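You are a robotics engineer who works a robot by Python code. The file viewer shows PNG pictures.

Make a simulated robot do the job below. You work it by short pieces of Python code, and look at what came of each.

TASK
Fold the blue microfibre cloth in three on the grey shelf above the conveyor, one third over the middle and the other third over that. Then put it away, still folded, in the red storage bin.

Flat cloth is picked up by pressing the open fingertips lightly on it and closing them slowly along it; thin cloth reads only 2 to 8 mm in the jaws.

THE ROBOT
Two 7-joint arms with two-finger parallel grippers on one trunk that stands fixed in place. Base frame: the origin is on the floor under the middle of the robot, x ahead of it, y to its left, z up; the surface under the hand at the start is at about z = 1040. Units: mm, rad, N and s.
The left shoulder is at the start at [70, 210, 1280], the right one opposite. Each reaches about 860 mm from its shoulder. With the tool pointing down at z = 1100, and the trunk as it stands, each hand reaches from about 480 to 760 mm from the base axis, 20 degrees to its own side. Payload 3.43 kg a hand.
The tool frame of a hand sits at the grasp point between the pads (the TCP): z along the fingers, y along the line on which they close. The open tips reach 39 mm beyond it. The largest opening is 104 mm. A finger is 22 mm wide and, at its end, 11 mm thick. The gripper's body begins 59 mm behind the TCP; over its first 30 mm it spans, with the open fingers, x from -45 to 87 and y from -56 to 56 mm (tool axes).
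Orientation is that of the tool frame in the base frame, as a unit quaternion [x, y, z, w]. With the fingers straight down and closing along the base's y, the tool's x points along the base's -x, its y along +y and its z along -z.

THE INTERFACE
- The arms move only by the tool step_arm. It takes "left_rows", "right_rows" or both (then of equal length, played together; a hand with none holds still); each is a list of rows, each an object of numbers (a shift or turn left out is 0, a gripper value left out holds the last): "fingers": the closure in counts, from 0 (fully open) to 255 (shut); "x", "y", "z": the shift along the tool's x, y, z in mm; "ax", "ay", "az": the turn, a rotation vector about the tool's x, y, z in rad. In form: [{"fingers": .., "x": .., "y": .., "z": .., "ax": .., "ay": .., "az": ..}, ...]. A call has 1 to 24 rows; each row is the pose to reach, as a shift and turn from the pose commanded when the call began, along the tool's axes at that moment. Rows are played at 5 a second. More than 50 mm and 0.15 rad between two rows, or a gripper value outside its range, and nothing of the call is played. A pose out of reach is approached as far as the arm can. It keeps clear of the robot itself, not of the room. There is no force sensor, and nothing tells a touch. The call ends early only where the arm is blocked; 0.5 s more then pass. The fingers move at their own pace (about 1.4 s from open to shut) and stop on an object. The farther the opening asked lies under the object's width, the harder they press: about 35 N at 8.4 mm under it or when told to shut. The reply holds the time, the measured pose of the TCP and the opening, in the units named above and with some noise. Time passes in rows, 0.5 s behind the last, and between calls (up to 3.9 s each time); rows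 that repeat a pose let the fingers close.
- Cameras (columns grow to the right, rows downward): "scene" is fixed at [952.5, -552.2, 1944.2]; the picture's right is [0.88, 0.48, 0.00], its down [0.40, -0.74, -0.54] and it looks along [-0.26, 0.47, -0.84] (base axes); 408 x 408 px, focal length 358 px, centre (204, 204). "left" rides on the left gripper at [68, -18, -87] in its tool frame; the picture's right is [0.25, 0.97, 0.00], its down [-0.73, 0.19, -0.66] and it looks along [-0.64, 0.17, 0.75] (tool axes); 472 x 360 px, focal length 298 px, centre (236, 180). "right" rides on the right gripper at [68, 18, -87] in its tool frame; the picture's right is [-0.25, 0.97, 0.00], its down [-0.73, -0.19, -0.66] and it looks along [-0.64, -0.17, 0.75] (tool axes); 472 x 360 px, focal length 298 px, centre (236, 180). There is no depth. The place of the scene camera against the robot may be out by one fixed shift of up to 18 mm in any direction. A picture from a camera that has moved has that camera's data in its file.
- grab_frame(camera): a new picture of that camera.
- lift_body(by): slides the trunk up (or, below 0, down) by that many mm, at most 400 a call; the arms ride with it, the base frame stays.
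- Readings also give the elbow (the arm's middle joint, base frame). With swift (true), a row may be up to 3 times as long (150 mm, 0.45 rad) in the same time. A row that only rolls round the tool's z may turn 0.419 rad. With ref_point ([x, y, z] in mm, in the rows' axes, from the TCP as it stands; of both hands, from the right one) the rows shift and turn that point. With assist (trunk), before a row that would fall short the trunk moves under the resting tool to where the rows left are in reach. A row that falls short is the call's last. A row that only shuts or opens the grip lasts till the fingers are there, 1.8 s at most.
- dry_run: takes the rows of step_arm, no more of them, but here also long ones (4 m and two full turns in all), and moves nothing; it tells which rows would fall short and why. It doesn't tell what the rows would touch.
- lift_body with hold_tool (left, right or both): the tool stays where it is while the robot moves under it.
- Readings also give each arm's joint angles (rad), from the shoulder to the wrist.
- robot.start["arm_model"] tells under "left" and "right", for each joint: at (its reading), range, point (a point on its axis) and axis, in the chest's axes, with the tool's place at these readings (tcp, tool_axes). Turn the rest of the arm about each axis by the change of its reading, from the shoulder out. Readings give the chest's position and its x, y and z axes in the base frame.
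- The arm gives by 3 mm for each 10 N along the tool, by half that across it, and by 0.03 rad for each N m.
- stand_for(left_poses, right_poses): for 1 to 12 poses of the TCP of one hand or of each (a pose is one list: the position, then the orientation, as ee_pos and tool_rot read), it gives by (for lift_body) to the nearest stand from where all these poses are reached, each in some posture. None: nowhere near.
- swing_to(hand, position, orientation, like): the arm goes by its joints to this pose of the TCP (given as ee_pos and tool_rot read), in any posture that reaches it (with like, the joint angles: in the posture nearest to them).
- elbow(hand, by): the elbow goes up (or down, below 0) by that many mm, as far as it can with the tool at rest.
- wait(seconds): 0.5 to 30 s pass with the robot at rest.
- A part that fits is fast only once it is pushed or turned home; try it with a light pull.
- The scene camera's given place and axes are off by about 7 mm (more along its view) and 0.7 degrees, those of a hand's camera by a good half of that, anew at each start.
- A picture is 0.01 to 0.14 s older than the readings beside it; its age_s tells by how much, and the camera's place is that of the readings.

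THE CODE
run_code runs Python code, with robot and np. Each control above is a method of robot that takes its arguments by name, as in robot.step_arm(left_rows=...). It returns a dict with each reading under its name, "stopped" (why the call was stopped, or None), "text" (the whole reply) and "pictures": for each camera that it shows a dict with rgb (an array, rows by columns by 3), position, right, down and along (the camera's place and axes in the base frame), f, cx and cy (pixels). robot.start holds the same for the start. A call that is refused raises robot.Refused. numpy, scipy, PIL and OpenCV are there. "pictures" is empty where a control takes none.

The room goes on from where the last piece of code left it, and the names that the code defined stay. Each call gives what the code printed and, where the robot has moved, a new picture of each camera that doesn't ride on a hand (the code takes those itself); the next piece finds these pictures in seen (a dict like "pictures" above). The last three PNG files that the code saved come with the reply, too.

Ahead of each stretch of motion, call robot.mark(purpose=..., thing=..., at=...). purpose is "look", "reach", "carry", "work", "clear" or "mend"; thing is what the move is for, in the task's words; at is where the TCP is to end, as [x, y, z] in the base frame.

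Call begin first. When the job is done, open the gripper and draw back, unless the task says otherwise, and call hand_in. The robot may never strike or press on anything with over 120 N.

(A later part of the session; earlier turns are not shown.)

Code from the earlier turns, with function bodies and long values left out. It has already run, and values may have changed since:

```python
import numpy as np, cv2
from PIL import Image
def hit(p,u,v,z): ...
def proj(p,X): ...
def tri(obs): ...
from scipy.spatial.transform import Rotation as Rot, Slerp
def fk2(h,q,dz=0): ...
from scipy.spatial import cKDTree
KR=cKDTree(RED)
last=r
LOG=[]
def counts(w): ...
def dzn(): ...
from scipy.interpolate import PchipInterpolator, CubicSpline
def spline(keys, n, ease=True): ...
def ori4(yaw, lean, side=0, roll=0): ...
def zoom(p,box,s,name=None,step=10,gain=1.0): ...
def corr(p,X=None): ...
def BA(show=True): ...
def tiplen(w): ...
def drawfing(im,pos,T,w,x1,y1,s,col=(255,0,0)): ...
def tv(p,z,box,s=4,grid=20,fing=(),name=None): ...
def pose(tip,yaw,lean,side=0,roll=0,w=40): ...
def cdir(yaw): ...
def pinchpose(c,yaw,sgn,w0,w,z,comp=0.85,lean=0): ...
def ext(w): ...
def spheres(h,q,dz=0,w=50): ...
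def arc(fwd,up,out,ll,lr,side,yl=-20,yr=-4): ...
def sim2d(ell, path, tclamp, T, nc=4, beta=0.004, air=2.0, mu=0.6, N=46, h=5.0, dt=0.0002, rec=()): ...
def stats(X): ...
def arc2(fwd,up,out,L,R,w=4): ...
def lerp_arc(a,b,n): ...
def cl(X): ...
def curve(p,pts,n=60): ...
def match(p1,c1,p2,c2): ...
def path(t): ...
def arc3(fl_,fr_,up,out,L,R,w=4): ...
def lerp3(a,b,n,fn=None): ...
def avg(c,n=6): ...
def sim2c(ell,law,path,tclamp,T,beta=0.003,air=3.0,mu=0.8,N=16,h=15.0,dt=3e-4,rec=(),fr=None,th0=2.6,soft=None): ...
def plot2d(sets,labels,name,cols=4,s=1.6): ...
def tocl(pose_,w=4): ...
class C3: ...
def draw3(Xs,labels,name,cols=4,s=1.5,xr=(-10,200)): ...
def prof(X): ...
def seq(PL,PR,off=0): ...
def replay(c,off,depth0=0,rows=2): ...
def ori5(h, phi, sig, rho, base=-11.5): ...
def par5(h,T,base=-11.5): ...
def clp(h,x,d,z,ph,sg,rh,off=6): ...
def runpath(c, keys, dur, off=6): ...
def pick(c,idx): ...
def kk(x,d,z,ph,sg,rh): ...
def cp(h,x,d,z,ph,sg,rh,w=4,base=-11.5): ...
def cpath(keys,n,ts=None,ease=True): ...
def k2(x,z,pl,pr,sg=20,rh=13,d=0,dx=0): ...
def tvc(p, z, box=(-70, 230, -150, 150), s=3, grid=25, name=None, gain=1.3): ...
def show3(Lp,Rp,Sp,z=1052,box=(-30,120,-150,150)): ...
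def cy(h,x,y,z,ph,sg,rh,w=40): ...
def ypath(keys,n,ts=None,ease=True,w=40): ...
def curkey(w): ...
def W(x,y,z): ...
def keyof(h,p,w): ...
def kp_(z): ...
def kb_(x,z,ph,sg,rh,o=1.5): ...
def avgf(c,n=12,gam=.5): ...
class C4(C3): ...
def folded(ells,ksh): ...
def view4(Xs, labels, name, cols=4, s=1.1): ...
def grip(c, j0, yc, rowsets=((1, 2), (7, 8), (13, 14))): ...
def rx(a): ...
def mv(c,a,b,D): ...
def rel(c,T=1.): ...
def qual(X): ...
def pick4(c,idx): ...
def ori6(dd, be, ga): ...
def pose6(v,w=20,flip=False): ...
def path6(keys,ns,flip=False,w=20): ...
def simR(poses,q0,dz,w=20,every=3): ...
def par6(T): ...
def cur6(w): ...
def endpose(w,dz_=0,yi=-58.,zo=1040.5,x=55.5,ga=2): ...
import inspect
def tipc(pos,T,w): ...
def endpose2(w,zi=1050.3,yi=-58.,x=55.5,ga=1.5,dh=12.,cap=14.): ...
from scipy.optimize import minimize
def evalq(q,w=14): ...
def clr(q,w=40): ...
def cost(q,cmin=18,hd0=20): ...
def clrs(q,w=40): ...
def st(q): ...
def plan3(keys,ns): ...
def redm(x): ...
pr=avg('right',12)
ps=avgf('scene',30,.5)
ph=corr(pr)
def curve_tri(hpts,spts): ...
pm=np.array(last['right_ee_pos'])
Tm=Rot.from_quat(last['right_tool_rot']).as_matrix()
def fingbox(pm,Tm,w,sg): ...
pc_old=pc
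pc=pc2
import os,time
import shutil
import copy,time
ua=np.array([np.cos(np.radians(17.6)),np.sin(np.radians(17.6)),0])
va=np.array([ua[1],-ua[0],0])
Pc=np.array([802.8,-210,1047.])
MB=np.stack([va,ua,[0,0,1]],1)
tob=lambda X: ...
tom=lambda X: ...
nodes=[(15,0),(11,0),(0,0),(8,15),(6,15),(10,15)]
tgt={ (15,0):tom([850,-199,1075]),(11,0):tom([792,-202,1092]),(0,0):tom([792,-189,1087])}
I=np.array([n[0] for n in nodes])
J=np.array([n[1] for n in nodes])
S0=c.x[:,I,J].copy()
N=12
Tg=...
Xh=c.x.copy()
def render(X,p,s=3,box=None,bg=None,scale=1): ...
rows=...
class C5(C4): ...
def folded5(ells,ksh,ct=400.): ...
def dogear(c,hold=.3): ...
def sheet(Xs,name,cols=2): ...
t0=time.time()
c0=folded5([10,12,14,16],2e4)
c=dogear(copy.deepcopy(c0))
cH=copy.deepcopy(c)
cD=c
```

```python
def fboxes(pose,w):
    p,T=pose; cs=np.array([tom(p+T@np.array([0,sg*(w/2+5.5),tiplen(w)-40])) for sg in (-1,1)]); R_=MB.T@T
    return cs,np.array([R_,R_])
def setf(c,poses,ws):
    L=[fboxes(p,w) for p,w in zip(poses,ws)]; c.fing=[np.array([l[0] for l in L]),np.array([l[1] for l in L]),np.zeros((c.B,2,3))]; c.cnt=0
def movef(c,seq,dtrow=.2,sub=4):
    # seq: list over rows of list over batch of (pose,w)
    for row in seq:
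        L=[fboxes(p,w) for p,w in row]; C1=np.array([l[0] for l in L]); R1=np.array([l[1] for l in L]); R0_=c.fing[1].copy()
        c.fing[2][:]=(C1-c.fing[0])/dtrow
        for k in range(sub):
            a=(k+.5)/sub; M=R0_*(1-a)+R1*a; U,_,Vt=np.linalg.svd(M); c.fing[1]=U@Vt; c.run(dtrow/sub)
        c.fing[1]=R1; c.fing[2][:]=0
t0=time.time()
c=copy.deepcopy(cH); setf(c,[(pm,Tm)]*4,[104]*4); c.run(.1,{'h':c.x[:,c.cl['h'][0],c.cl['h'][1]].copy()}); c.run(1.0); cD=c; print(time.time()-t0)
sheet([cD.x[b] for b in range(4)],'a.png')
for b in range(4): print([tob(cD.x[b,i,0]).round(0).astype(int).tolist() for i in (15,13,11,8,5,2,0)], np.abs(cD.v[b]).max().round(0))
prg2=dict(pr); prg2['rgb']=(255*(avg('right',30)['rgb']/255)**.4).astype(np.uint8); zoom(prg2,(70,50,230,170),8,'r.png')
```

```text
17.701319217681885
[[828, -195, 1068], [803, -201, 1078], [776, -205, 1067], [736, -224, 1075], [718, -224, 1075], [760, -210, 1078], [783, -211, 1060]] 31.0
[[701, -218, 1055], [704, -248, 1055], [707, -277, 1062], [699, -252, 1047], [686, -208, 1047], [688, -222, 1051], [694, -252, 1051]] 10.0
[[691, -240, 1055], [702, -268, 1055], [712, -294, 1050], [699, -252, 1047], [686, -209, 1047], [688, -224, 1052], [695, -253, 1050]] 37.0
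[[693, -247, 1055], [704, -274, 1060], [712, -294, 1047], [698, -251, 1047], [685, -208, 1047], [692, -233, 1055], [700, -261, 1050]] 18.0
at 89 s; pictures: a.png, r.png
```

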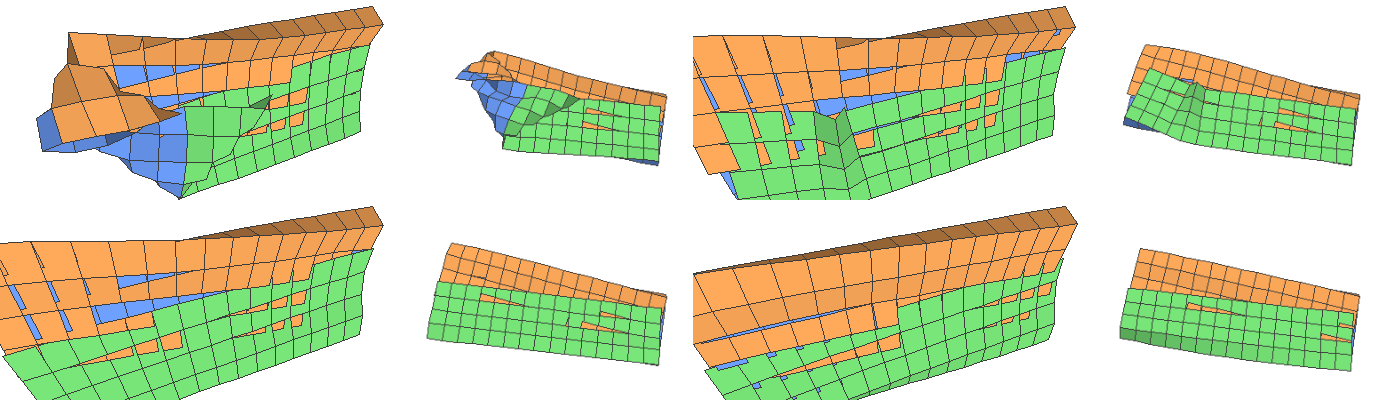

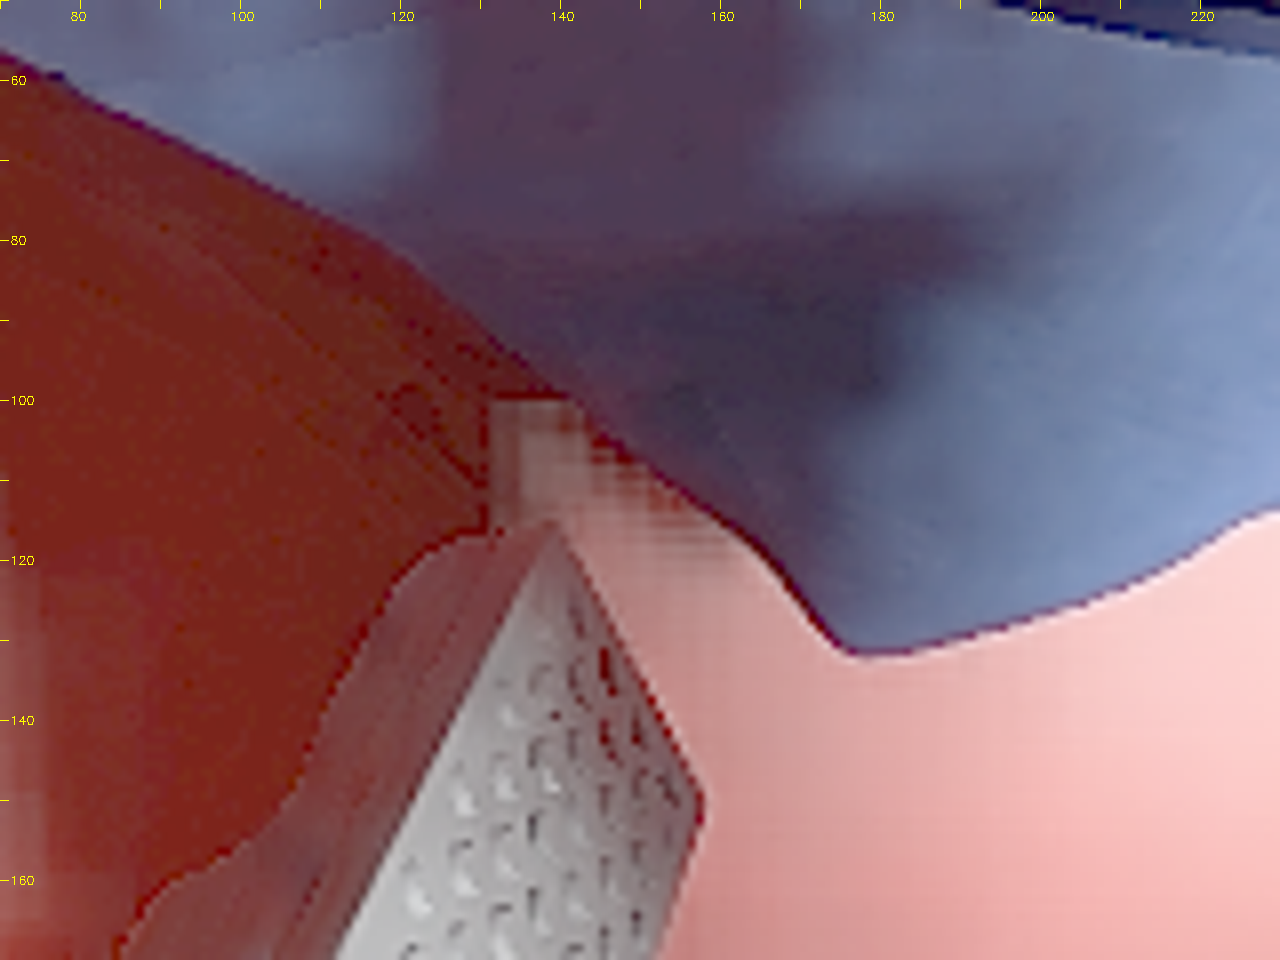

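```python
seenp=[]
for k,p in enumerate(LOG):
    if p['cam']!='scene':
        key=(p['cam'],tuple((p['position']/8).round(0)))
        if key not in [s_[0] for s_ in seenp]: seenp.append((key,k)); print(k,p['cam'],p['position'].round(0),np.round(p['along'],2))
pl=avg('left',8); zoom(pl,(0,120,180,300),6,'l.png')
zoom(ps,(115,145,345,345),5,'s.png',gain=1.0)
```

```text
0 right [ 345. -264. 1233.] [ 0.85 -0.05 -0.52]
2 left [ 359.  -74. 1196.] [ 0.65 -0.08 -0.75]
3 right [ 331. -228. 1196.] [ 0.63 -0.2  -0.75]
5 left [ 364.  -75. 1158.] [ 0.66 -0.06 -0.75]
6 right [ 336. -222. 1157.] [ 0.62 -0.21 -0.76]
7 left [ 362.  -81. 1156.] [ 0.66 -0.06 -0.75]
8 right [ 337. -219. 1154.] [ 0.62 -0.21 -0.75]
9 left [ 358.  -91. 1153.] [ 0.66 -0.06 -0.75]
10 right [ 336. -208. 1153.] [ 0.62 -0.21 -0.76]
11 left [ 402.  -80. 1210.] [ 0.6  -0.18 -0.78]
12 right [ 373. -228. 1208.] [ 0.61 -0.13 -0.78]
14 left [ 485.  -86. 1221.] [ 0.46 -0.22 -0.86]
15 right [ 460. -252. 1223.] [ 0.42 -0.05 -0.91]
17 left [ 488. -103. 1211.] [ 0.36 -0.04 -0.93]
18 right [ 474. -263. 1214.] [ 0.23  0.02 -0.97]
20 left [ 483. -101. 1204.] [ 0.28 -0.03 -0.96]
21 right [ 459. -257. 1204.] [ 0.16  0.02 -0.99]
41 left [ 358.  -74. 1210.] [ 0.35 -0.08 -0.93]
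42 right [ 333. -225. 1210.] [ 0.32 -0.06 -0.95]
47 left [ 436.  -91. 1208.] [ 0.18 -0.01 -0.98]
48 right [ 419. -241. 1206.] [ 0.08 -0.04 -1.  ]
53 left [ 468. -103. 1198.] [ 0.07  0.06 -1.  ]
54 right [ 457. -242. 1197.] [-0.09 -0.05 -0.99]
59 left [ 487. -101. 1229.] [ 0.34  0.01 -0.94]
60 right [ 459. -249. 1231.] [ 0.27 -0.13 -0.95]
65 left [ 495. -100. 1142.] [ 0.79 -0.09 -0.6 ]
66 right [ 475. -246. 1148.] [ 0.71 -0.25 -0.66]
67 left [ 434.  -80. 1147.] [ 0.91 -0.24 -0.32]
68 right [ 406. -247. 1149.] [ 0.93 -0.1  -0.35]
73 left [ 398.  -62. 1114.] [ 0.93 -0.35 -0.07]
74 right [ 365. -251. 1116.] [ 0.99 -0.   -0.1 ]
75 left [ 382.  -57. 1091.] [ 0.93 -0.37  0.07]
76 right [ 348. -254. 1092.] [1.   0.02 0.04]
77 left [ 356.  -49. 1174.] [ 0.86 -0.32 -0.39]
78 right [ 320. -247. 1177.] [ 0.91 -0.01 -0.42]
79 right [ 371. -240. 1203.] [ 0.66 -0.2  -0.72]
83 right [ 375. -241. 1162.] [ 0.64 -0.21 -0.74]
118 right [ 784. -147. 1311.] [ 0.79 -0.48 -0.38]
132 right [ 726. -158. 1224.] [ 0.47 -0.59 -0.66]
at 89 s; pictures: l.png, s.png
```

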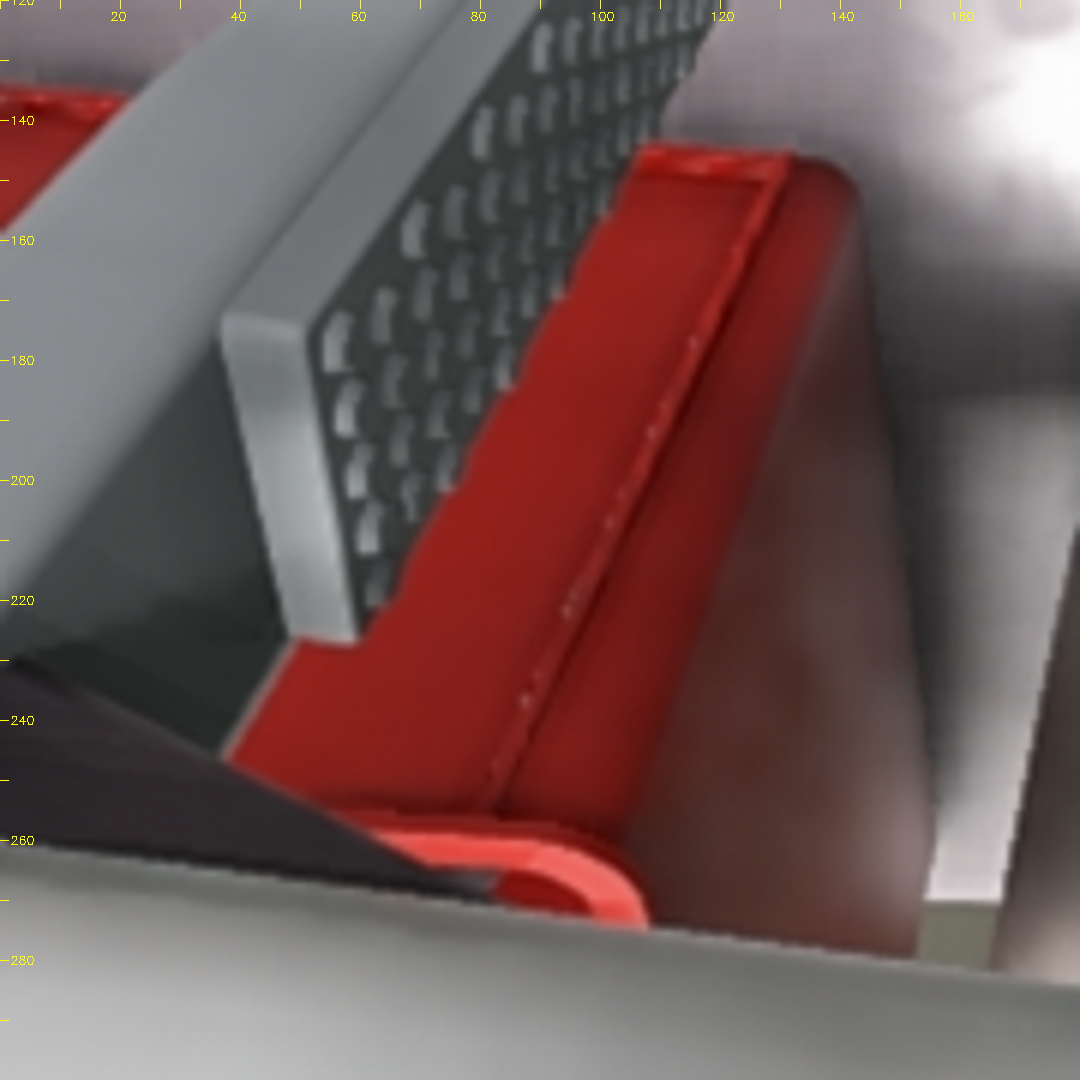

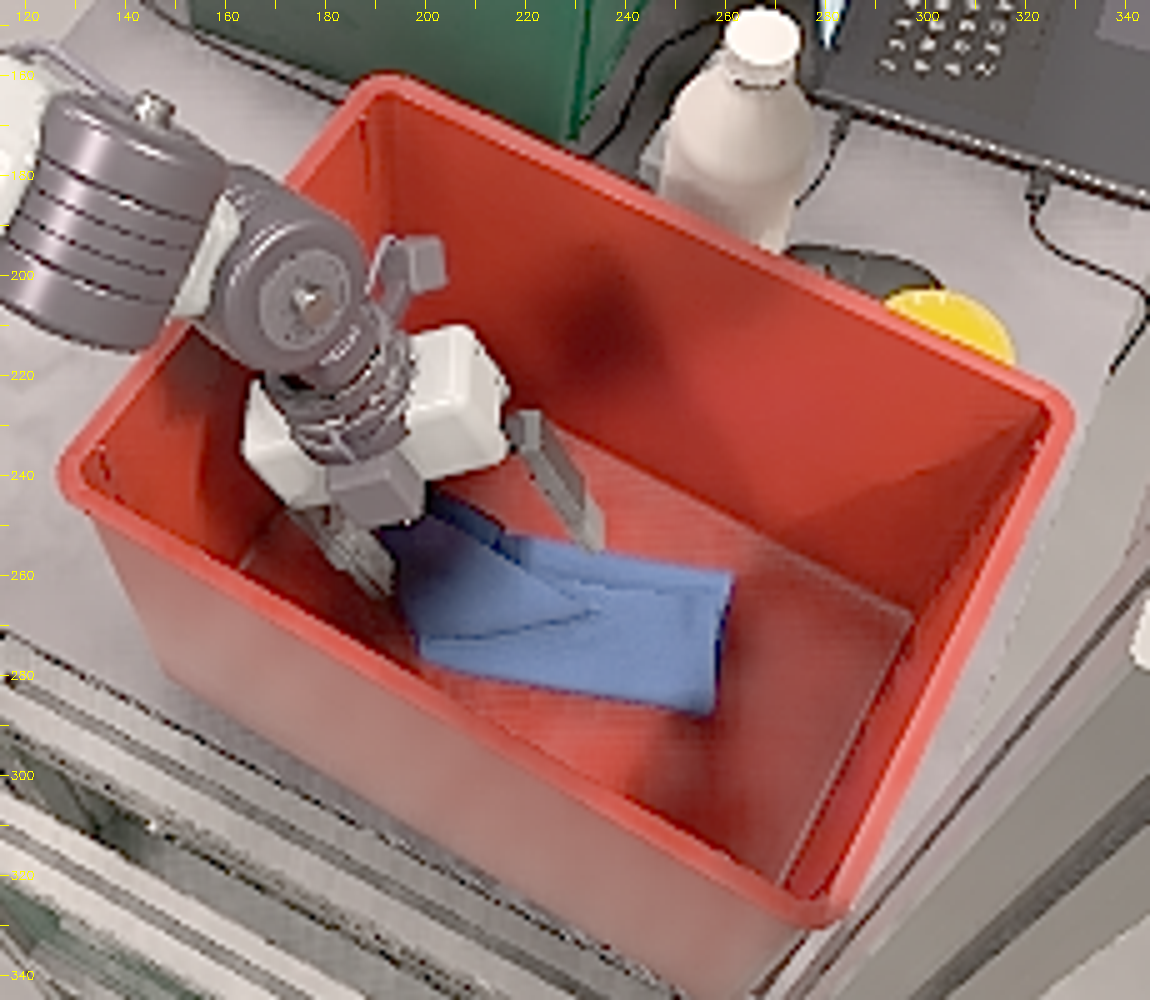

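```python
def camat(pos,T,ref=pr):
    # right camera at another hand pose
    q=dict(ref); T0=Tm; p0=pm; M=T@T0.T
    q['position']=pos+M@(ref['position']-p0)
    for k in ('right','down','along'): q[k]=M@ref[k]
    return corr(q)
ptop=camat(np.array([546.6,-234.6,1490.1]),ori6(70,35,24))
phov=corr(LOG[118]); plc=corr(pl)
print('near-left',tri([(plc,101,263.5),(pc,190.5,160.3)]),tri([(plc,101,263.5),(pc_old,190.5,160.3)]))
print('near-right',tri([(ptop,61,111),(pc,126.8,240)]),tri([(ptop,61,111),(pc_old,126.8,240)]))
for z in (1240,1250,1260,1270):
    L=[hit(pc,196,160.3,z),hit(pc,326,223.5,z)]; R_=[hit(pc,130,243,z),hit(pc,275,328,z)]; Nn=[hit(pc,187,162,z),hit(pc,127.5,237,z)]; Ff=[hit(pc,329.5,230,z),hit(pc,284,327,z)]
    print(z,'L',np.round(L)[:,:2].tolist(),'R',np.round(R_)[:,:2].tolist(),'N',np.round(Nn)[:,:2].tolist(),'F',np.round(Ff)[:,:2].tolist())
    print('     top-pose cam: near rim outer',[hit(ptop,u,v,z).round(0)[:2].tolist() for u,v in ((66,100),(140,41))],'right rim outer',[hit(ptop,u,v,z).round(0)[:2].tolist() for u,v in ((66,121),(188,199))],'left cam near rim',hit(plc,70,258.5,z).round(0)[:2],'hover far rim',[hit(phov,u,v,z).round(0)[:2].tolist() for u,v in ((367,0),(322,175))])
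z=1045
print('floor L',[hit(pc,u,v,z).round(0)[:2].tolist() for u,v in ((225,231),(297,267))],'F',[hit(pc,u,v,z).round(0)[:2].tolist() for u,v in ((297,268),(271,322))],'N',[hit(pc,u,v,z).round(0)[:2].tolist() for u,v in ((170,249),(163,259))],'R',[hit(ph,u,v,z).round(0)[:2].tolist() for u,v in ((0,210),(200,189),(341,177))])
```

```text
near-left (array([ 662.01863097,  -82.40405584, 1269.64715437]), [np.float64(0.8831192812289966), np.float64(0.8831192812289256)]) (array([ 658.24117365,  -80.40507445, 1272.24791849]), [np.float64(0.6080858563641416), np.float64(0.6080858563641175)])
near-right (array([ 646.83462015, -331.83520864, 1266.91614122]), [np.float64(1.193327742675465), np.float64(1.1933277426754292)]) (array([ 644.18577079, -330.45431221, 1270.56707881]), [np.float64(1.394121600456387), np.float64(1.394121600456267)])
1240 L [[661.0, -56.0], [1005.0, -78.0]] R [[646.0, -325.0], [989.0, -343.0]] N [[644.0, -71.0], [633.0, -315.0]] F [[1017.0, -90.0], [1004.0, -333.0]]
     top-pose cam: near rim outer [[661.0, -328.0], [669.0, -227.0]] right rim outer [[680.0, -349.0], [1028.0, -365.0]] left cam near rim [ 700. -139.] hover far rim [[1205.0, -118.0], [1224.0, -357.0]]
1250 L [[665.0, -63.0], [1004.0, -84.0]] R [[650.0, -328.0], [989.0, -346.0]] N [[648.0, -78.0], [637.0, -319.0]] F [[1016.0, -97.0], [1003.0, -336.0]]
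     top-pose cam: near rim outer [[654.0, -325.0], [662.0, -228.0]] right rim outer [[672.0, -345.0], [1009.0, -361.0]] left cam near rim [ 685. -130.] hover far rim [[1141.0, -123.0], [1157.0, -326.0]]
1260 L [[669.0, -70.0], [1003.0, -91.0]] R [[654.0, -331.0], [988.0, -349.0]] N [[653.0, -85.0], [642.0, -322.0]] F [[1015.0, -103.0], [1002.0, -339.0]]
     top-pose cam: near rim outer [[646.0, -323.0], [654.0, -228.0]] right rim outer [[664.0, -342.0], [989.0, -357.0]] left cam near rim [ 670. -121.] hover far rim [[1077.0, -128.0], [1090.0, -295.0]]
1270 L [[673.0, -77.0], [1002.0, -98.0]] R [[659.0, -334.0], [988.0, -352.0]] N [[657.0, -92.0], [646.0, -325.0]] F [[1014.0, -110.0], [1001.0, -342.0]]
     top-pose cam: near rim outer [[639.0, -320.0], [646.0, -229.0]] right rim outer [[656.0, -338.0], [969.0, -353.0]] left cam near rim [ 655. -112.] hover far rim [[1012.0, -133.0], [1022.0, -264.0]]
floor L [[777.0, -104.0], [994.0, -110.0]] F [[995.0, -113.0], [988.0, -276.0]] N [[669.0, -225.0], [668.0, -259.0]] R [[673.0, -321.0], [811.0, -328.0], [990.0, -341.0]]
at 89 s; pictures: none, as the robot has not moved
```

```python
import textwrap
src=inspect.getsource(C5.forces)
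src=textwrap.dedent(src)
old="F=Fn[:,None]*nn-(np.minimum(s.ct*sp,s.muc*Fn)/sp)[:,None]*vt"
new="key=p*2+(s.sg[k]>0); cn=np.bincount(key,minlength=2*len(X))[key][:,None]; xi=s.xi[key]+vt*s.dt; xi-=(xi*nn).sum(1,keepdims=True)*nn; Ft=-(s.kt*xi+s.ct*vt)/cn; a_=np.minimum(1,s.muc*Fn/(np.sqrt((Ft*Ft).sum(1))+1e-9))[:,None]; Ft*=a_; s.xi*=0.98; s.xi[key]=xi*np.where(a_<1,np.minimum(1,s.muc*Fn[:,None]*cn/(s.kt*np.sqrt((xi*xi).sum(1,keepdims=True))+1e-9)),1); F=Fn[:,None]*nn+Ft"
assert old in src; ns_={}; exec(src.replace(old,new),globals(),ns_)
class C6(C5):
    kt=4e4; ct=80.
    forces=ns_['forces']
def to6(c,muc):
    c=copy.deepcopy(c); c.__class__=C6; c.ct=80.; c.muc=muc; c.xi=np.zeros((2*c.x.size//3,3)); return c
t0=time.time()
c=to6(cH,1.2); c.run(.15,{'h':c.x[:,c.cl['h'][0],c.cl['h'][1]].copy()}); c.run(1.0); cD=c; print(time.time()-t0)
sheet([cD.x[b] for b in range(4)],'a.png')
for b in range(4): print([tob(cD.x[b,i,0]).round(0).astype(int).tolist() for i in (15,13,11,8,5,2,0)], np.abs(cD.v[b]).max().round(0))
```

```text
24.123933792114258
[[839, -198, 1068], [813, -200, 1077], [784, -200, 1070], [742, -209, 1080], [724, -213, 1084], [765, -196, 1078], [789, -201, 1063]] 39.0
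[[706, -209, 1055], [706, -239, 1055], [706, -269, 1058], [699, -252, 1047], [686, -208, 1047], [690, -222, 1051], [696, -251, 1051]] 7.0
[[691, -229, 1055], [700, -257, 1056], [709, -285, 1061], [698, -252, 1047], [686, -208, 1047], [690, -222, 1051], [697, -252, 1051]] 11.0
[[692, -238, 1056], [702, -266, 1056], [712, -292, 1052], [699, -251, 1047], [685, -208, 1047], [691, -230, 1054], [699, -259, 1050]] 44.0
at 89 s; pictures: a.png
```

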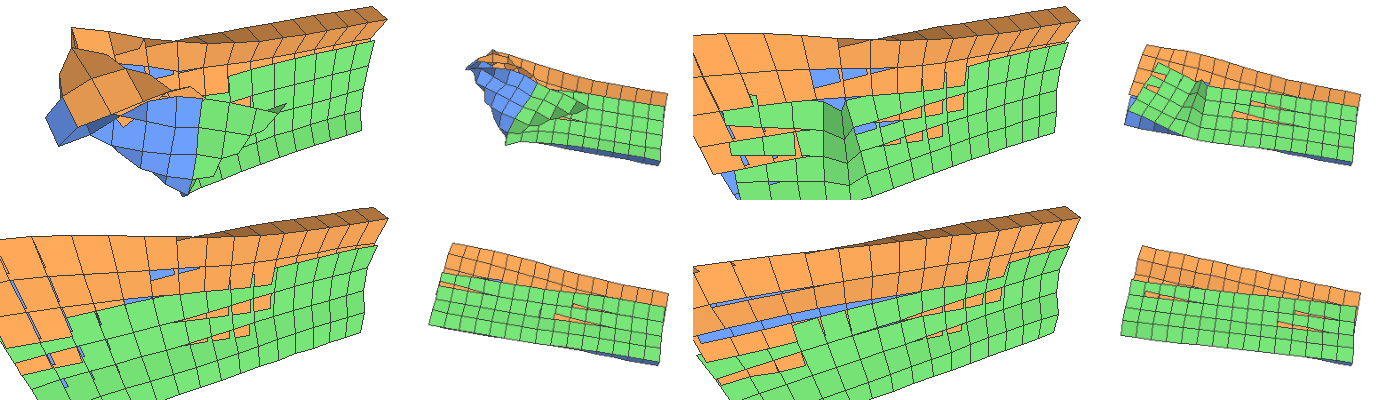

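```python
src3=textwrap.dedent(inspect.getsource(C3.forces)); old3="k=s.kb*th/np.sqrt(1-c*c)"; assert old3 in src3
ns3={}; exec(src3.replace(old3,"k=s.kb*(th/np.sqrt(1-c*c))**s.pw"),globals(),ns3); f3q=ns3['forces']
ns_={}; exec(src.replace(old,new).replace("C3.forces(s)","f3q(s)"),globals(),ns_)
class C7(C6):
    pw=0.; forces=ns_['forces']
def reb(c,idx,ells=None):
    c=copy.deepcopy(c); idx=np.array(idx); c.x=c.x[idx].copy(); c.v=c.v[idx].copy(); c.kb=c.kb[idx].copy(); c.B=len(idx); c.cnt=0; c.xi=np.zeros((2*c.x.size//3,3))
    if ells is not None: c.kb=(9810*np.array(ells,float)**3/c.h**3)[:,None,None,None]
    if isinstance(c.pw,np.ndarray): c.pw=c.pw[idx].copy()
    return c
t0=time.time()
c=to6(cH,1.0); c.__class__=C7; c=reb(c,[3,3,3,3,3,3],[13,15,17,19,13,15]); c.pw=np.array([0,0,0,0,.3,.3])[:,None,None,None]
c.run(.3,{'h':c.x[:,c.cl['h'][0],c.cl['h'][1]].copy()}); c.run(1.0); cD=c; print(time.time()-t0)
sheet([cD.x[b] for b in range(6)],'a.png')
for b in range(6): print([tob(cD.x[b,i,0]).round(0).astype(int).tolist() for i in (15,13,11,8,5,2,0)], np.abs(cD.v[b]).max().round(0), cD.x[b,:,12,2].max().round(0))
```

```text
41.68886137008667
[[710, -206, 1055], [708, -236, 1055], [706, -266, 1056], [698, -251, 1047], [686, -207, 1047], [690, -221, 1051], [696, -250, 1051]] 3.0 14.0
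[[694, -237, 1055], [703, -266, 1051], [711, -294, 1047], [698, -251, 1047], [686, -207, 1047], [690, -221, 1051], [696, -250, 1051]] 10.0 14.0
[[694, -238, 1055], [703, -266, 1052], [711, -294, 1047], [698, -251, 1047], [686, -207, 1047], [690, -221, 1051], [696, -250, 1051]] 7.0 14.0
[[694, -237, 1055], [702, -266, 1052], [711, -294, 1047], [698, -251, 1047], [686, -207, 1047], [689, -221, 1051], [696, -250, 1051]] 1.0 14.0
[[707, -207, 1055], [706, -237, 1055], [706, -267, 1057], [698, -251, 1047], [686, -207, 1047], [690, -221, 1051], [696, -250, 1051]] 5.0 14.0
[[691, -229, 1055], [700, -258, 1055], [709, -286, 1060], [698, -251, 1047], [686, -207, 1047], [690, -221, 1051], [696, -250, 1051]] 5.0 14.0
at 89 s; pictures: a.png
```

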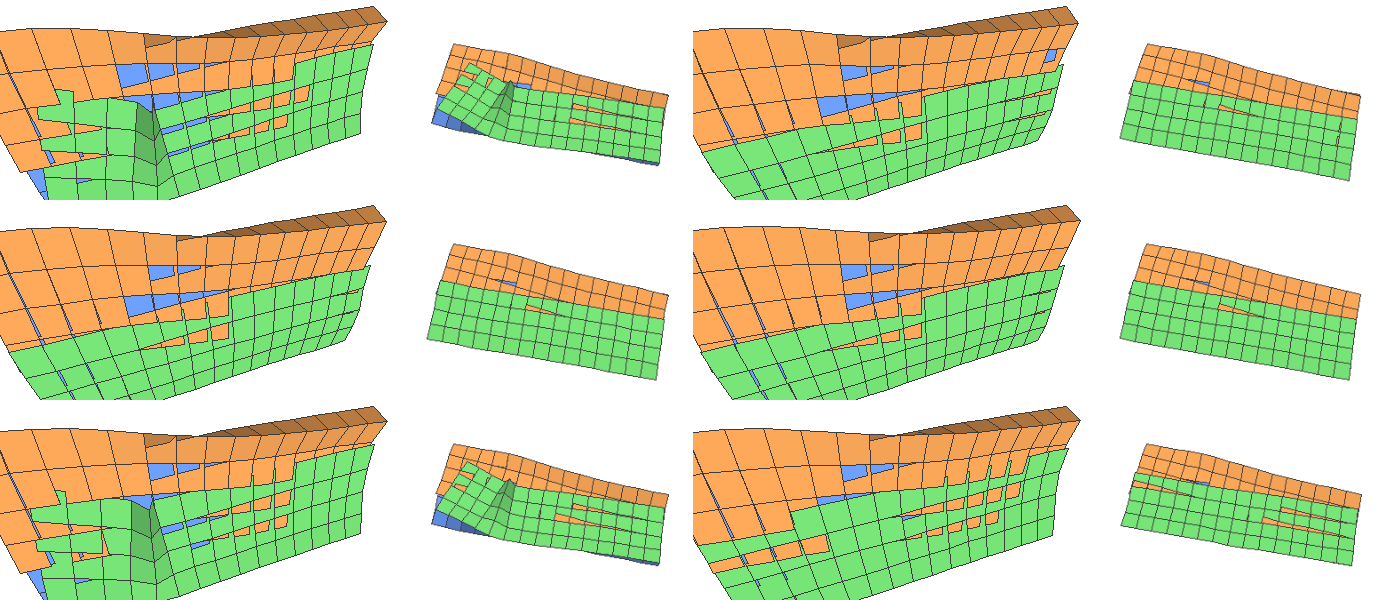

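```python
# bin model again, with the new rim measures
def binpts():
    top_o=np.array([(645,-334),(657,-75),(1015,-96),(1003,-353)],float); top_i=np.array([(657,-323),(668,-87),(1004,-107),(993,-341)],float); bot=np.array([(665,-320),(673,-101),(995,-110),(986,-339)],float)
    P_=[]
    for k in range(4):
        for s in np.linspace(0,1,120):
            o=top_o[k]*(1-s)+top_o[(k+1)%4]*s; i=top_i[k]*(1-s)+top_i[(k+1)%4]*s; b=bot[k]*(1-s)+bot[(k+1)%4]*s
            for a in (0,.33,.66,1): P_.append([*(o*(1-a)+i*a),1268])
            for a in np.linspace(0,1,60): P_.append([*(i*(1-a)+b*a),1268-223*a])
    return np.array(P_)
KR_old=KR; KR=cKDTree(binpts())
qn=np.array(last['right_joint angles']); dz=dzn(); p_,T_,pts,_=fk2('right',qn,dz); off=np.array(last['right_ee_pos'])-p_; print(off)
def clrs(q,w=104):
    C,r,tg=spheres('right',q,dz,w); return KR.query(C+off)[0]-r
C,rr,tg=spheres('right',qn,dz,104); d=clrs(qn); print([(t,d[tg==t].min().round(0)) for t in range(8)])
def st(q,w=104):
    p,T,pts,axs=fk2('right',q,dz); p=p+off; tip=p+T@[0,-(w/2+5.5),tiplen(w)]; hd,be,ga=par6(T); return tip,hd,be,ga
print(st(qn))
for (xf,yf) in ((790,-185),(775,-185),(765,-190),(750,-220),(740,-245),(730,-255),(720,-255)):
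  for hdr in ((10,30),(40,50),(65,75)):
    best=None
    for s in range(2):
        rng=np.random.default_rng(s); q0=qn+rng.normal(0,.05,7); q0[6]-=np.radians(np.mean(hdr)-26)
        cons=[dict(type='ineq',fun=lambda q:(clrs(q)-10)/10),dict(type='eq',fun=lambda q:(st(q)[0][:2]-[xf,yf])/10),dict(type='ineq',fun=lambda q:np.array([st(q)[1]-hdr[0],hdr[1]-st(q)[1]])/10)]
        o=minimize(lambda q:(st(q)[0][2]+0.002*st(q)[3]**2)/10+.3*(q[2]+.95)**2,q0,method='SLSQP',constraints=cons,bounds=[(1,2),(-.3,.6),(-1.8,-.6),(.16,1),(-1.42,1.42),(-1,1),(1,2.93)],options=dict(maxiter=120,eps=2e-3))
        if clrs(o.x).min()>9 and np.abs(st(o.x)[0][:2]-[xf,yf]).max()<1 and (best is None or o.fun<best.fun): best=o
    if best is not None:
        t=st(best.x); d=clrs(best.x); print((xf,yf),best.x.round(2),t[0].round(0),np.round(t[1:4],0),[int(d[tg==k].min()) for k in (3,4,5,6,7)])
```

```text
[ 5.60305736 -2.35733019 -2.68917865]
[(0, np.float64(205.0)), (1, np.float64(69.0)), (2, np.float64(54.0)), (3, np.float64(18.0)), (4, np.float64(19.0)), (5, np.float64(20.0)), (6, np.float64(33.0)), (7, np.float64(34.0))]
(array([ 750.45639599, -243.5711989 , 1090.08777469]), np.float64(25.99327888278036), np.float64(24.957127949738265), np.float64(8.19205956440342))
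(790, -185) [ 1.38  0.12 -0.6   0.16 -0.77 -0.57  2.38] [ 790. -185. 1084.] [10. 35. -4.] [10, 27, 41, 10, 60]
(790, -185) [ 1.39  0.13 -0.6   0.16 -0.9  -0.47  1.89] [ 790. -185. 1091.] [40. 36.  8.] [9, 22, 40, 9, 11]
(790, -185) [ 1.6   0.23 -1.8   0.33 -0.85  0.72  2.36] [ 790. -185. 1160.] [65. 43. 11.] [58, 51, 51, 9, 10]
(775, -185) [ 1.38  0.12 -0.6   0.16 -0.83 -0.6   2.41] [ 775. -185. 1082.] [10. 32. -4.] [9, 23, 32, 9, 49]
(775, -185) [ 1.39  0.14 -0.6   0.16 -0.95 -0.5   1.93] [ 775. -185. 1088.] [40. 34.  6.] [9, 18, 32, 9, 12]
(775, -185) [ 1.6   0.24 -1.8   0.34 -0.89  0.76  2.37] [ 775. -185. 1158.] [65. 44.  7.] [57, 46, 42, 9, 15]
(765, -190) [ 1.38  0.12 -0.6   0.16 -0.85 -0.65  2.41] [ 765. -190. 1079.] [10. 30. -3.] [10, 21, 27, 9, 42]
(765, -190) [ 1.39  0.13 -0.6   0.16 -0.98 -0.55  1.94] [ 765. -190. 1085.] [40. 31.  6.] [9, 16, 27, 9, 14]
(765, -190) [ 1.    0.11 -1.8   0.32 -0.16  0.08  2.05] [ 765. -190.  859.] [75. 23. 39.] [11, 9, 34, 86, 75]
(750, -220) [ 1.38  0.09 -0.6   0.16 -0.78 -0.85  2.31] [ 750. -220. 1073.] [10. 23.  7.] [9, 21, 22, 9, 33]
(750, -220) [ 1.39  0.11 -0.6   0.16 -0.94 -0.74  1.9 ] [ 750. -220. 1079.] [40. 21. 11.] [9, 14, 21, 13, 31]
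(750, -220) [ 1.63  0.26 -1.8   0.33 -1.06  0.71  2.27] [ 750. -220. 1156.] [65. 37.  6.] [67, 37, 26, 10, 41]
(740, -245) [ 1.38  0.12 -0.6   0.16 -0.83 -0.87  2.31] [ 740. -245. 1073.] [10. 21.  8.] [9, 19, 18, 32, 27]
(740, -245) [ 1.39  0.14 -0.6   0.16 -0.97 -0.78  1.9 ] [ 740. -245. 1078.] [40. 18. 11.] [9, 12, 16, 10, 30]
(740, -245) [ 1.64  0.29 -1.8   0.37 -1.12  0.66  2.24] [ 740. -245. 1155.] [65. 33.  6.] [71, 34, 9, 9, 25]
(730, -255) [ 1.38  0.14 -0.6   0.16 -0.88 -0.88  2.33] [ 730. -255. 1073.] [10. 20.  8.] [9, 16, 12, 43, 19]
(730, -255) [ 1.39  0.08 -0.6   0.16 -0.88 -0.98  1.85] [ 730. -255. 1082.] [40.  9. 17.] [10, 13, 14, 9, 24]
(730, -255) [ 1.58  0.28 -1.05  0.17 -1.41 -0.04  1.63] [ 730. -255. 1159.] [75. 28. 12.] [79, 26, 9, 9, 18]
(720, -255) [ 1.46  0.13 -0.6   0.16 -0.99 -1.    2.41] [ 721. -256. 1120.] [10. 17. 11.] [51, 30, 9, 38, 15]
(720, -255) [ 1.53  0.19 -0.6   0.16 -1.25 -0.78  2.08] [ 720. -255. 1153.] [40. 19.  7.] [84, 35, 9, 9, 16]
(720, -255) [ 1.55  0.21 -0.6   0.16 -1.41 -0.71  1.58] [ 720. -255. 1162.] [75. 15. 11.] [91, 30, 9, 9, 24]
at 89 s; pictures: none, as the robot has not moved
```

```python
def rear(v,w=104):
    x,y,z,hd,be,ga=v; T=ori6(hd,be,ga); return np.array([x,y,z],float)-T@[0,-(w/2+5.5),tiplen(w)],T
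def pathr(keys,ns):
    K=np.array(keys,float); ts=np.r_[0,np.cumsum(ns)]; f=PchipInterpolator(ts,K); return [rear(v) for v in f(np.arange(1,ts[-1]+1))]
t0=time.time()
cS=to6(cH,1.2); cS.__class__=C7; cS.pw=1.; cS=reb(cS,[0,1,1],[10.5,11,11.5]); cS.run(.15,{'h':cS.x[:,cS.cl['h'][0],cS.cl['h'][1]].copy()}); cS.run(1.0)
sheet([cS.x[b] for b in range(3)],'a.png')
for b in range(3): print([tob(cS.x[b,i,0]).round(0).astype(int).tolist() for i in (15,13,11,8,5,2,0)], np.abs(cS.v[b]).max().round(0))
print(time.time()-t0)
```

```text
[[833, -194, 1071], [807, -199, 1080], [778, -205, 1078], [737, -224, 1077], [714, -219, 1079], [758, -208, 1081], [785, -208, 1070]] 6.0
[[715, -201, 1055], [711, -231, 1055], [708, -261, 1056], [699, -251, 1047], [686, -208, 1047], [690, -222, 1051], [696, -251, 1051]] 10.0
[[711, -205, 1055], [709, -234, 1055], [707, -264, 1056], [698, -251, 1047], [686, -208, 1047], [690, -222, 1051], [696, -251, 1051]] 22.0
19.794501304626465
at 89 s; pictures: a.png
```

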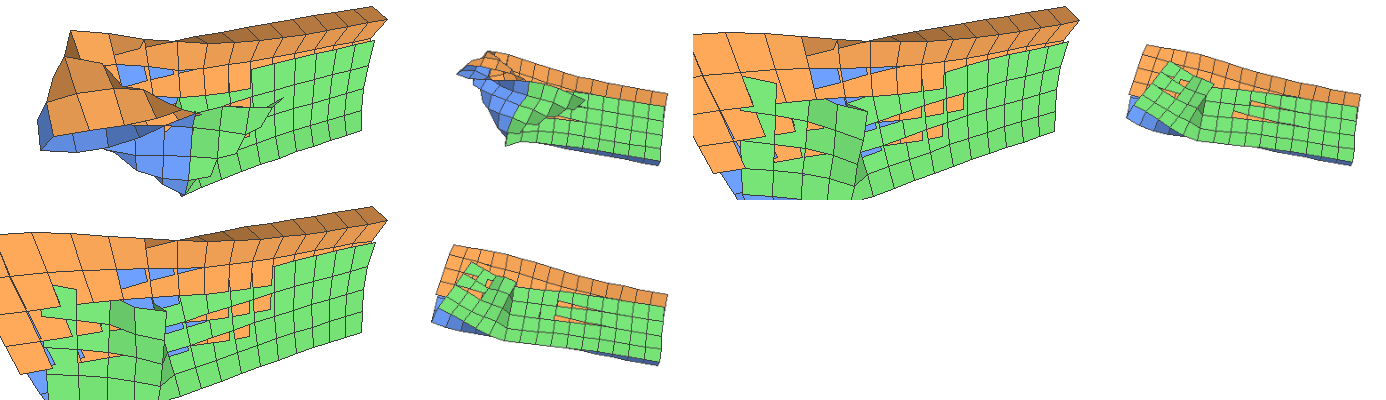

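```python
t0=time.time()
c=reb(cS,[0,0,0,0])
var=[[[785,-172,1072,12,33,-6],[735,-255,1068,14,20,8]],
     [[765,-172,1072,12,31,-6],[733,-255,1068,14,20,8]],
     [[790,-208,1074,12,33,3],[733,-255,1068,14,20,8]],
     [[785,-172,1077,12,33,-6],[735,-255,1072,14,20,8]]]
def seqs(var):
    out=[]
    for a,b in var:
        a=np.array(a,float);b=np.array(b,float); up=np.array([0,0,30,0,0,0.]); L=[a+up,a]+[a+(b-a)*s for s in np.linspace(0,1,8)[1:]]+[b,b+up,b+2*up,b+2*up]
        out.append([(rear(v),104) for v in L])
    return list(zip(*out))
S=seqs(var); setf(c,[s[0] for s in S[0]],[104]*4); snaps=[]
for k,row in enumerate(S[1:]):
    movef(c,[row],.2)
    if k in (3,5,7,11): snaps.append(c.x.copy())
print(time.time()-t0)
ims=[np.hstack([cv2.resize(render(X[b],pc,3,(160,225,270,300)),(330,225)) for X in snaps]) for b in range(4)]
Image.fromarray(np.vstack(ims)).save('a.png')
for b in range(4): print([tob(c.x[b,i,0]).round(0).astype(int).tolist() for i in (15,13,11,8,5,2,0)], np.abs(c.v[b]).max().round(0))
```

```text
60.82623505592346
[[782, -191, 1070], [764, -214, 1063], [749, -239, 1066], [720, -248, 1057], [700, -219, 1072], [743, -226, 1072], [765, -235, 1060]] 3.0
[[818, -190, 1074], [792, -202, 1081], [768, -220, 1079], [731, -240, 1067], [709, -227, 1071], [753, -221, 1078], [781, -216, 1071]] 6.0
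[[819, -192, 1073], [793, -202, 1081], [767, -217, 1077], [731, -238, 1068], [712, -226, 1071], [756, -217, 1078], [782, -217, 1067]] 5.0
[[820, -189, 1074], [794, -200, 1080], [769, -217, 1079], [731, -237, 1069], [709, -224, 1072], [753, -219, 1078], [781, -215, 1070]] 8.0
at 89 s; pictures: a.png
```

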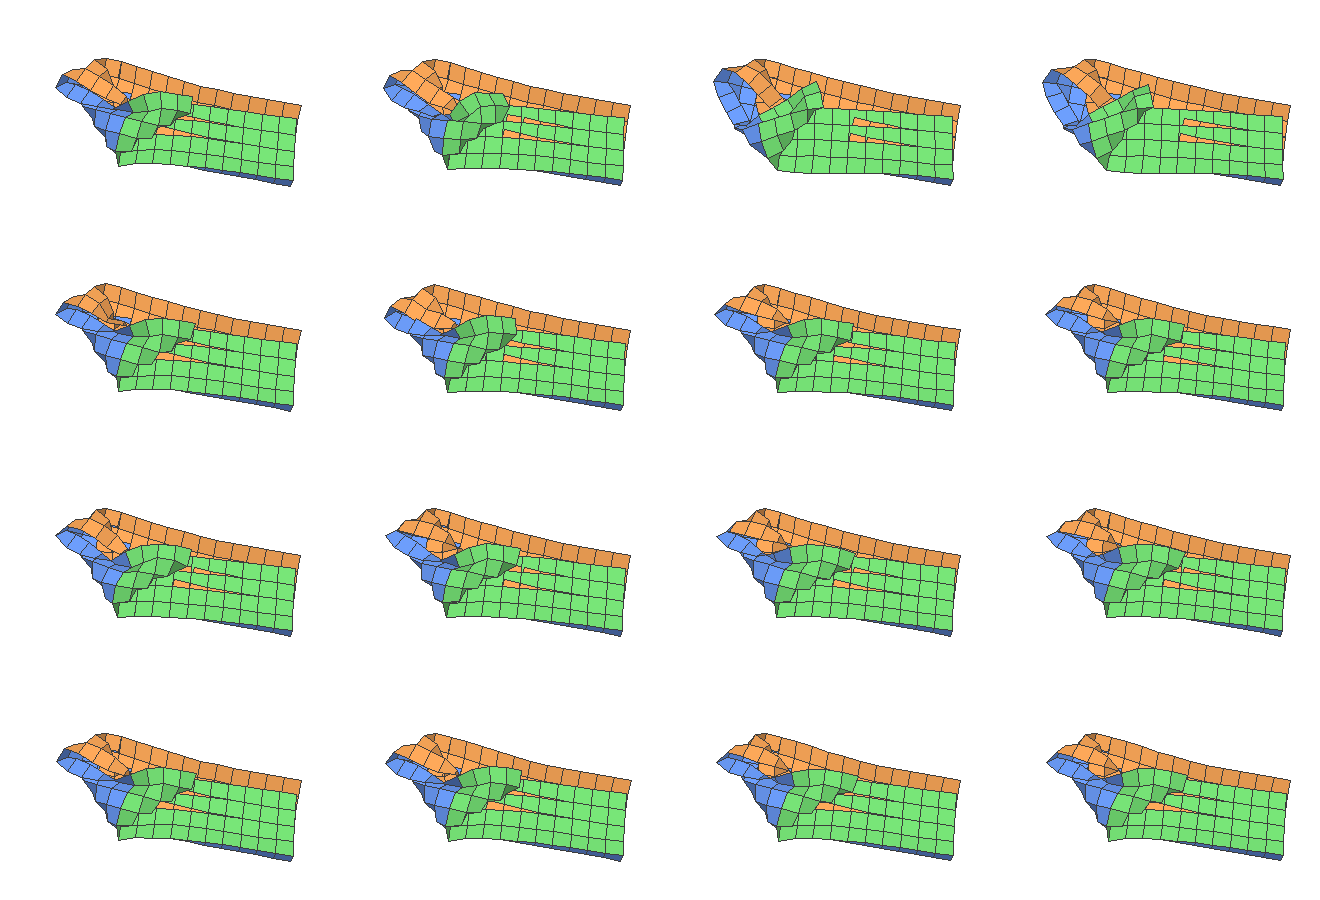

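```python
def drawbox(im,cam,pos,T,xs,ys,zs,box,s,col=(0,255,0)):
    V=np.array([pos+T@[x,y,z] for z in zs for y in ys for x in xs]); uv=((proj(cam,V)-box[:2])*s).astype(int)
    for a_,b_ in [(0,1),(1,3),(3,2),(2,0),(4,5),(5,7),(7,6),(6,4),(0,4),(1,5),(2,6),(3,7)]: cv2.line(im,tuple(uv[a_]),tuple(uv[b_]),col,1)
box=(130,165,240,270); s=10
im=zoom(ps,box,s,gain=1.0)
drawbox(im,pc,pm,Tm,(-22,22),(-60,60),(-62,-104),box,s)
p_,T_,pts,axs=fk2('right',qn,dz)
def circ(c,ax,r,col):
    a=np.cross(ax,[0,0,1.]); a/=np.linalg.norm(a); b=np.cross(ax,a); t=np.linspace(0,2*np.pi,40); uv=((proj(pc,c+r*(np.cos(t)[:,None]*a+np.sin(t)[:,None]*b))-box[:2])*s).astype(np.int32); cv2.polylines(im,[uv],False,col,1)
for t in (-30,30): circ(pts[5]+off+t*axs[5],axs[5],32,(255,255,0))
for t in (-35,35): circ(pts[4]+off+t*axs[4],axs[4],40,(0,255,255))
for z in (-110,-145): circ(pm+z*Tm[:,2],Tm[:,2],32,(255,0,255))
Image.fromarray(im).save('a.png'); print(pts[4]+off,axs[4],pts[5]+off,axs[5])
box=(95,0,175,75); im=zoom(ps,box,12)
pL=np.array(last['left_ee_pos']); TL=Rot.from_quat(last['left_tool_rot']).as_matrix(); drawbox(im,pc_old,pL,TL,(-22,22),(-60,60),(-62,-104),box,12); Image.fromarray(im).save('b.png')
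```

```text
[ 653.13713582 -271.63899032 1381.23633607] [-0.03627416 -0.80240374 -0.59568531] [ 691.87112613 -234.04987855 1328.14625729] [ 0.8588581  -0.32982842  0.3919161 ]
at 89 s; pictures: a.png, b.png
```

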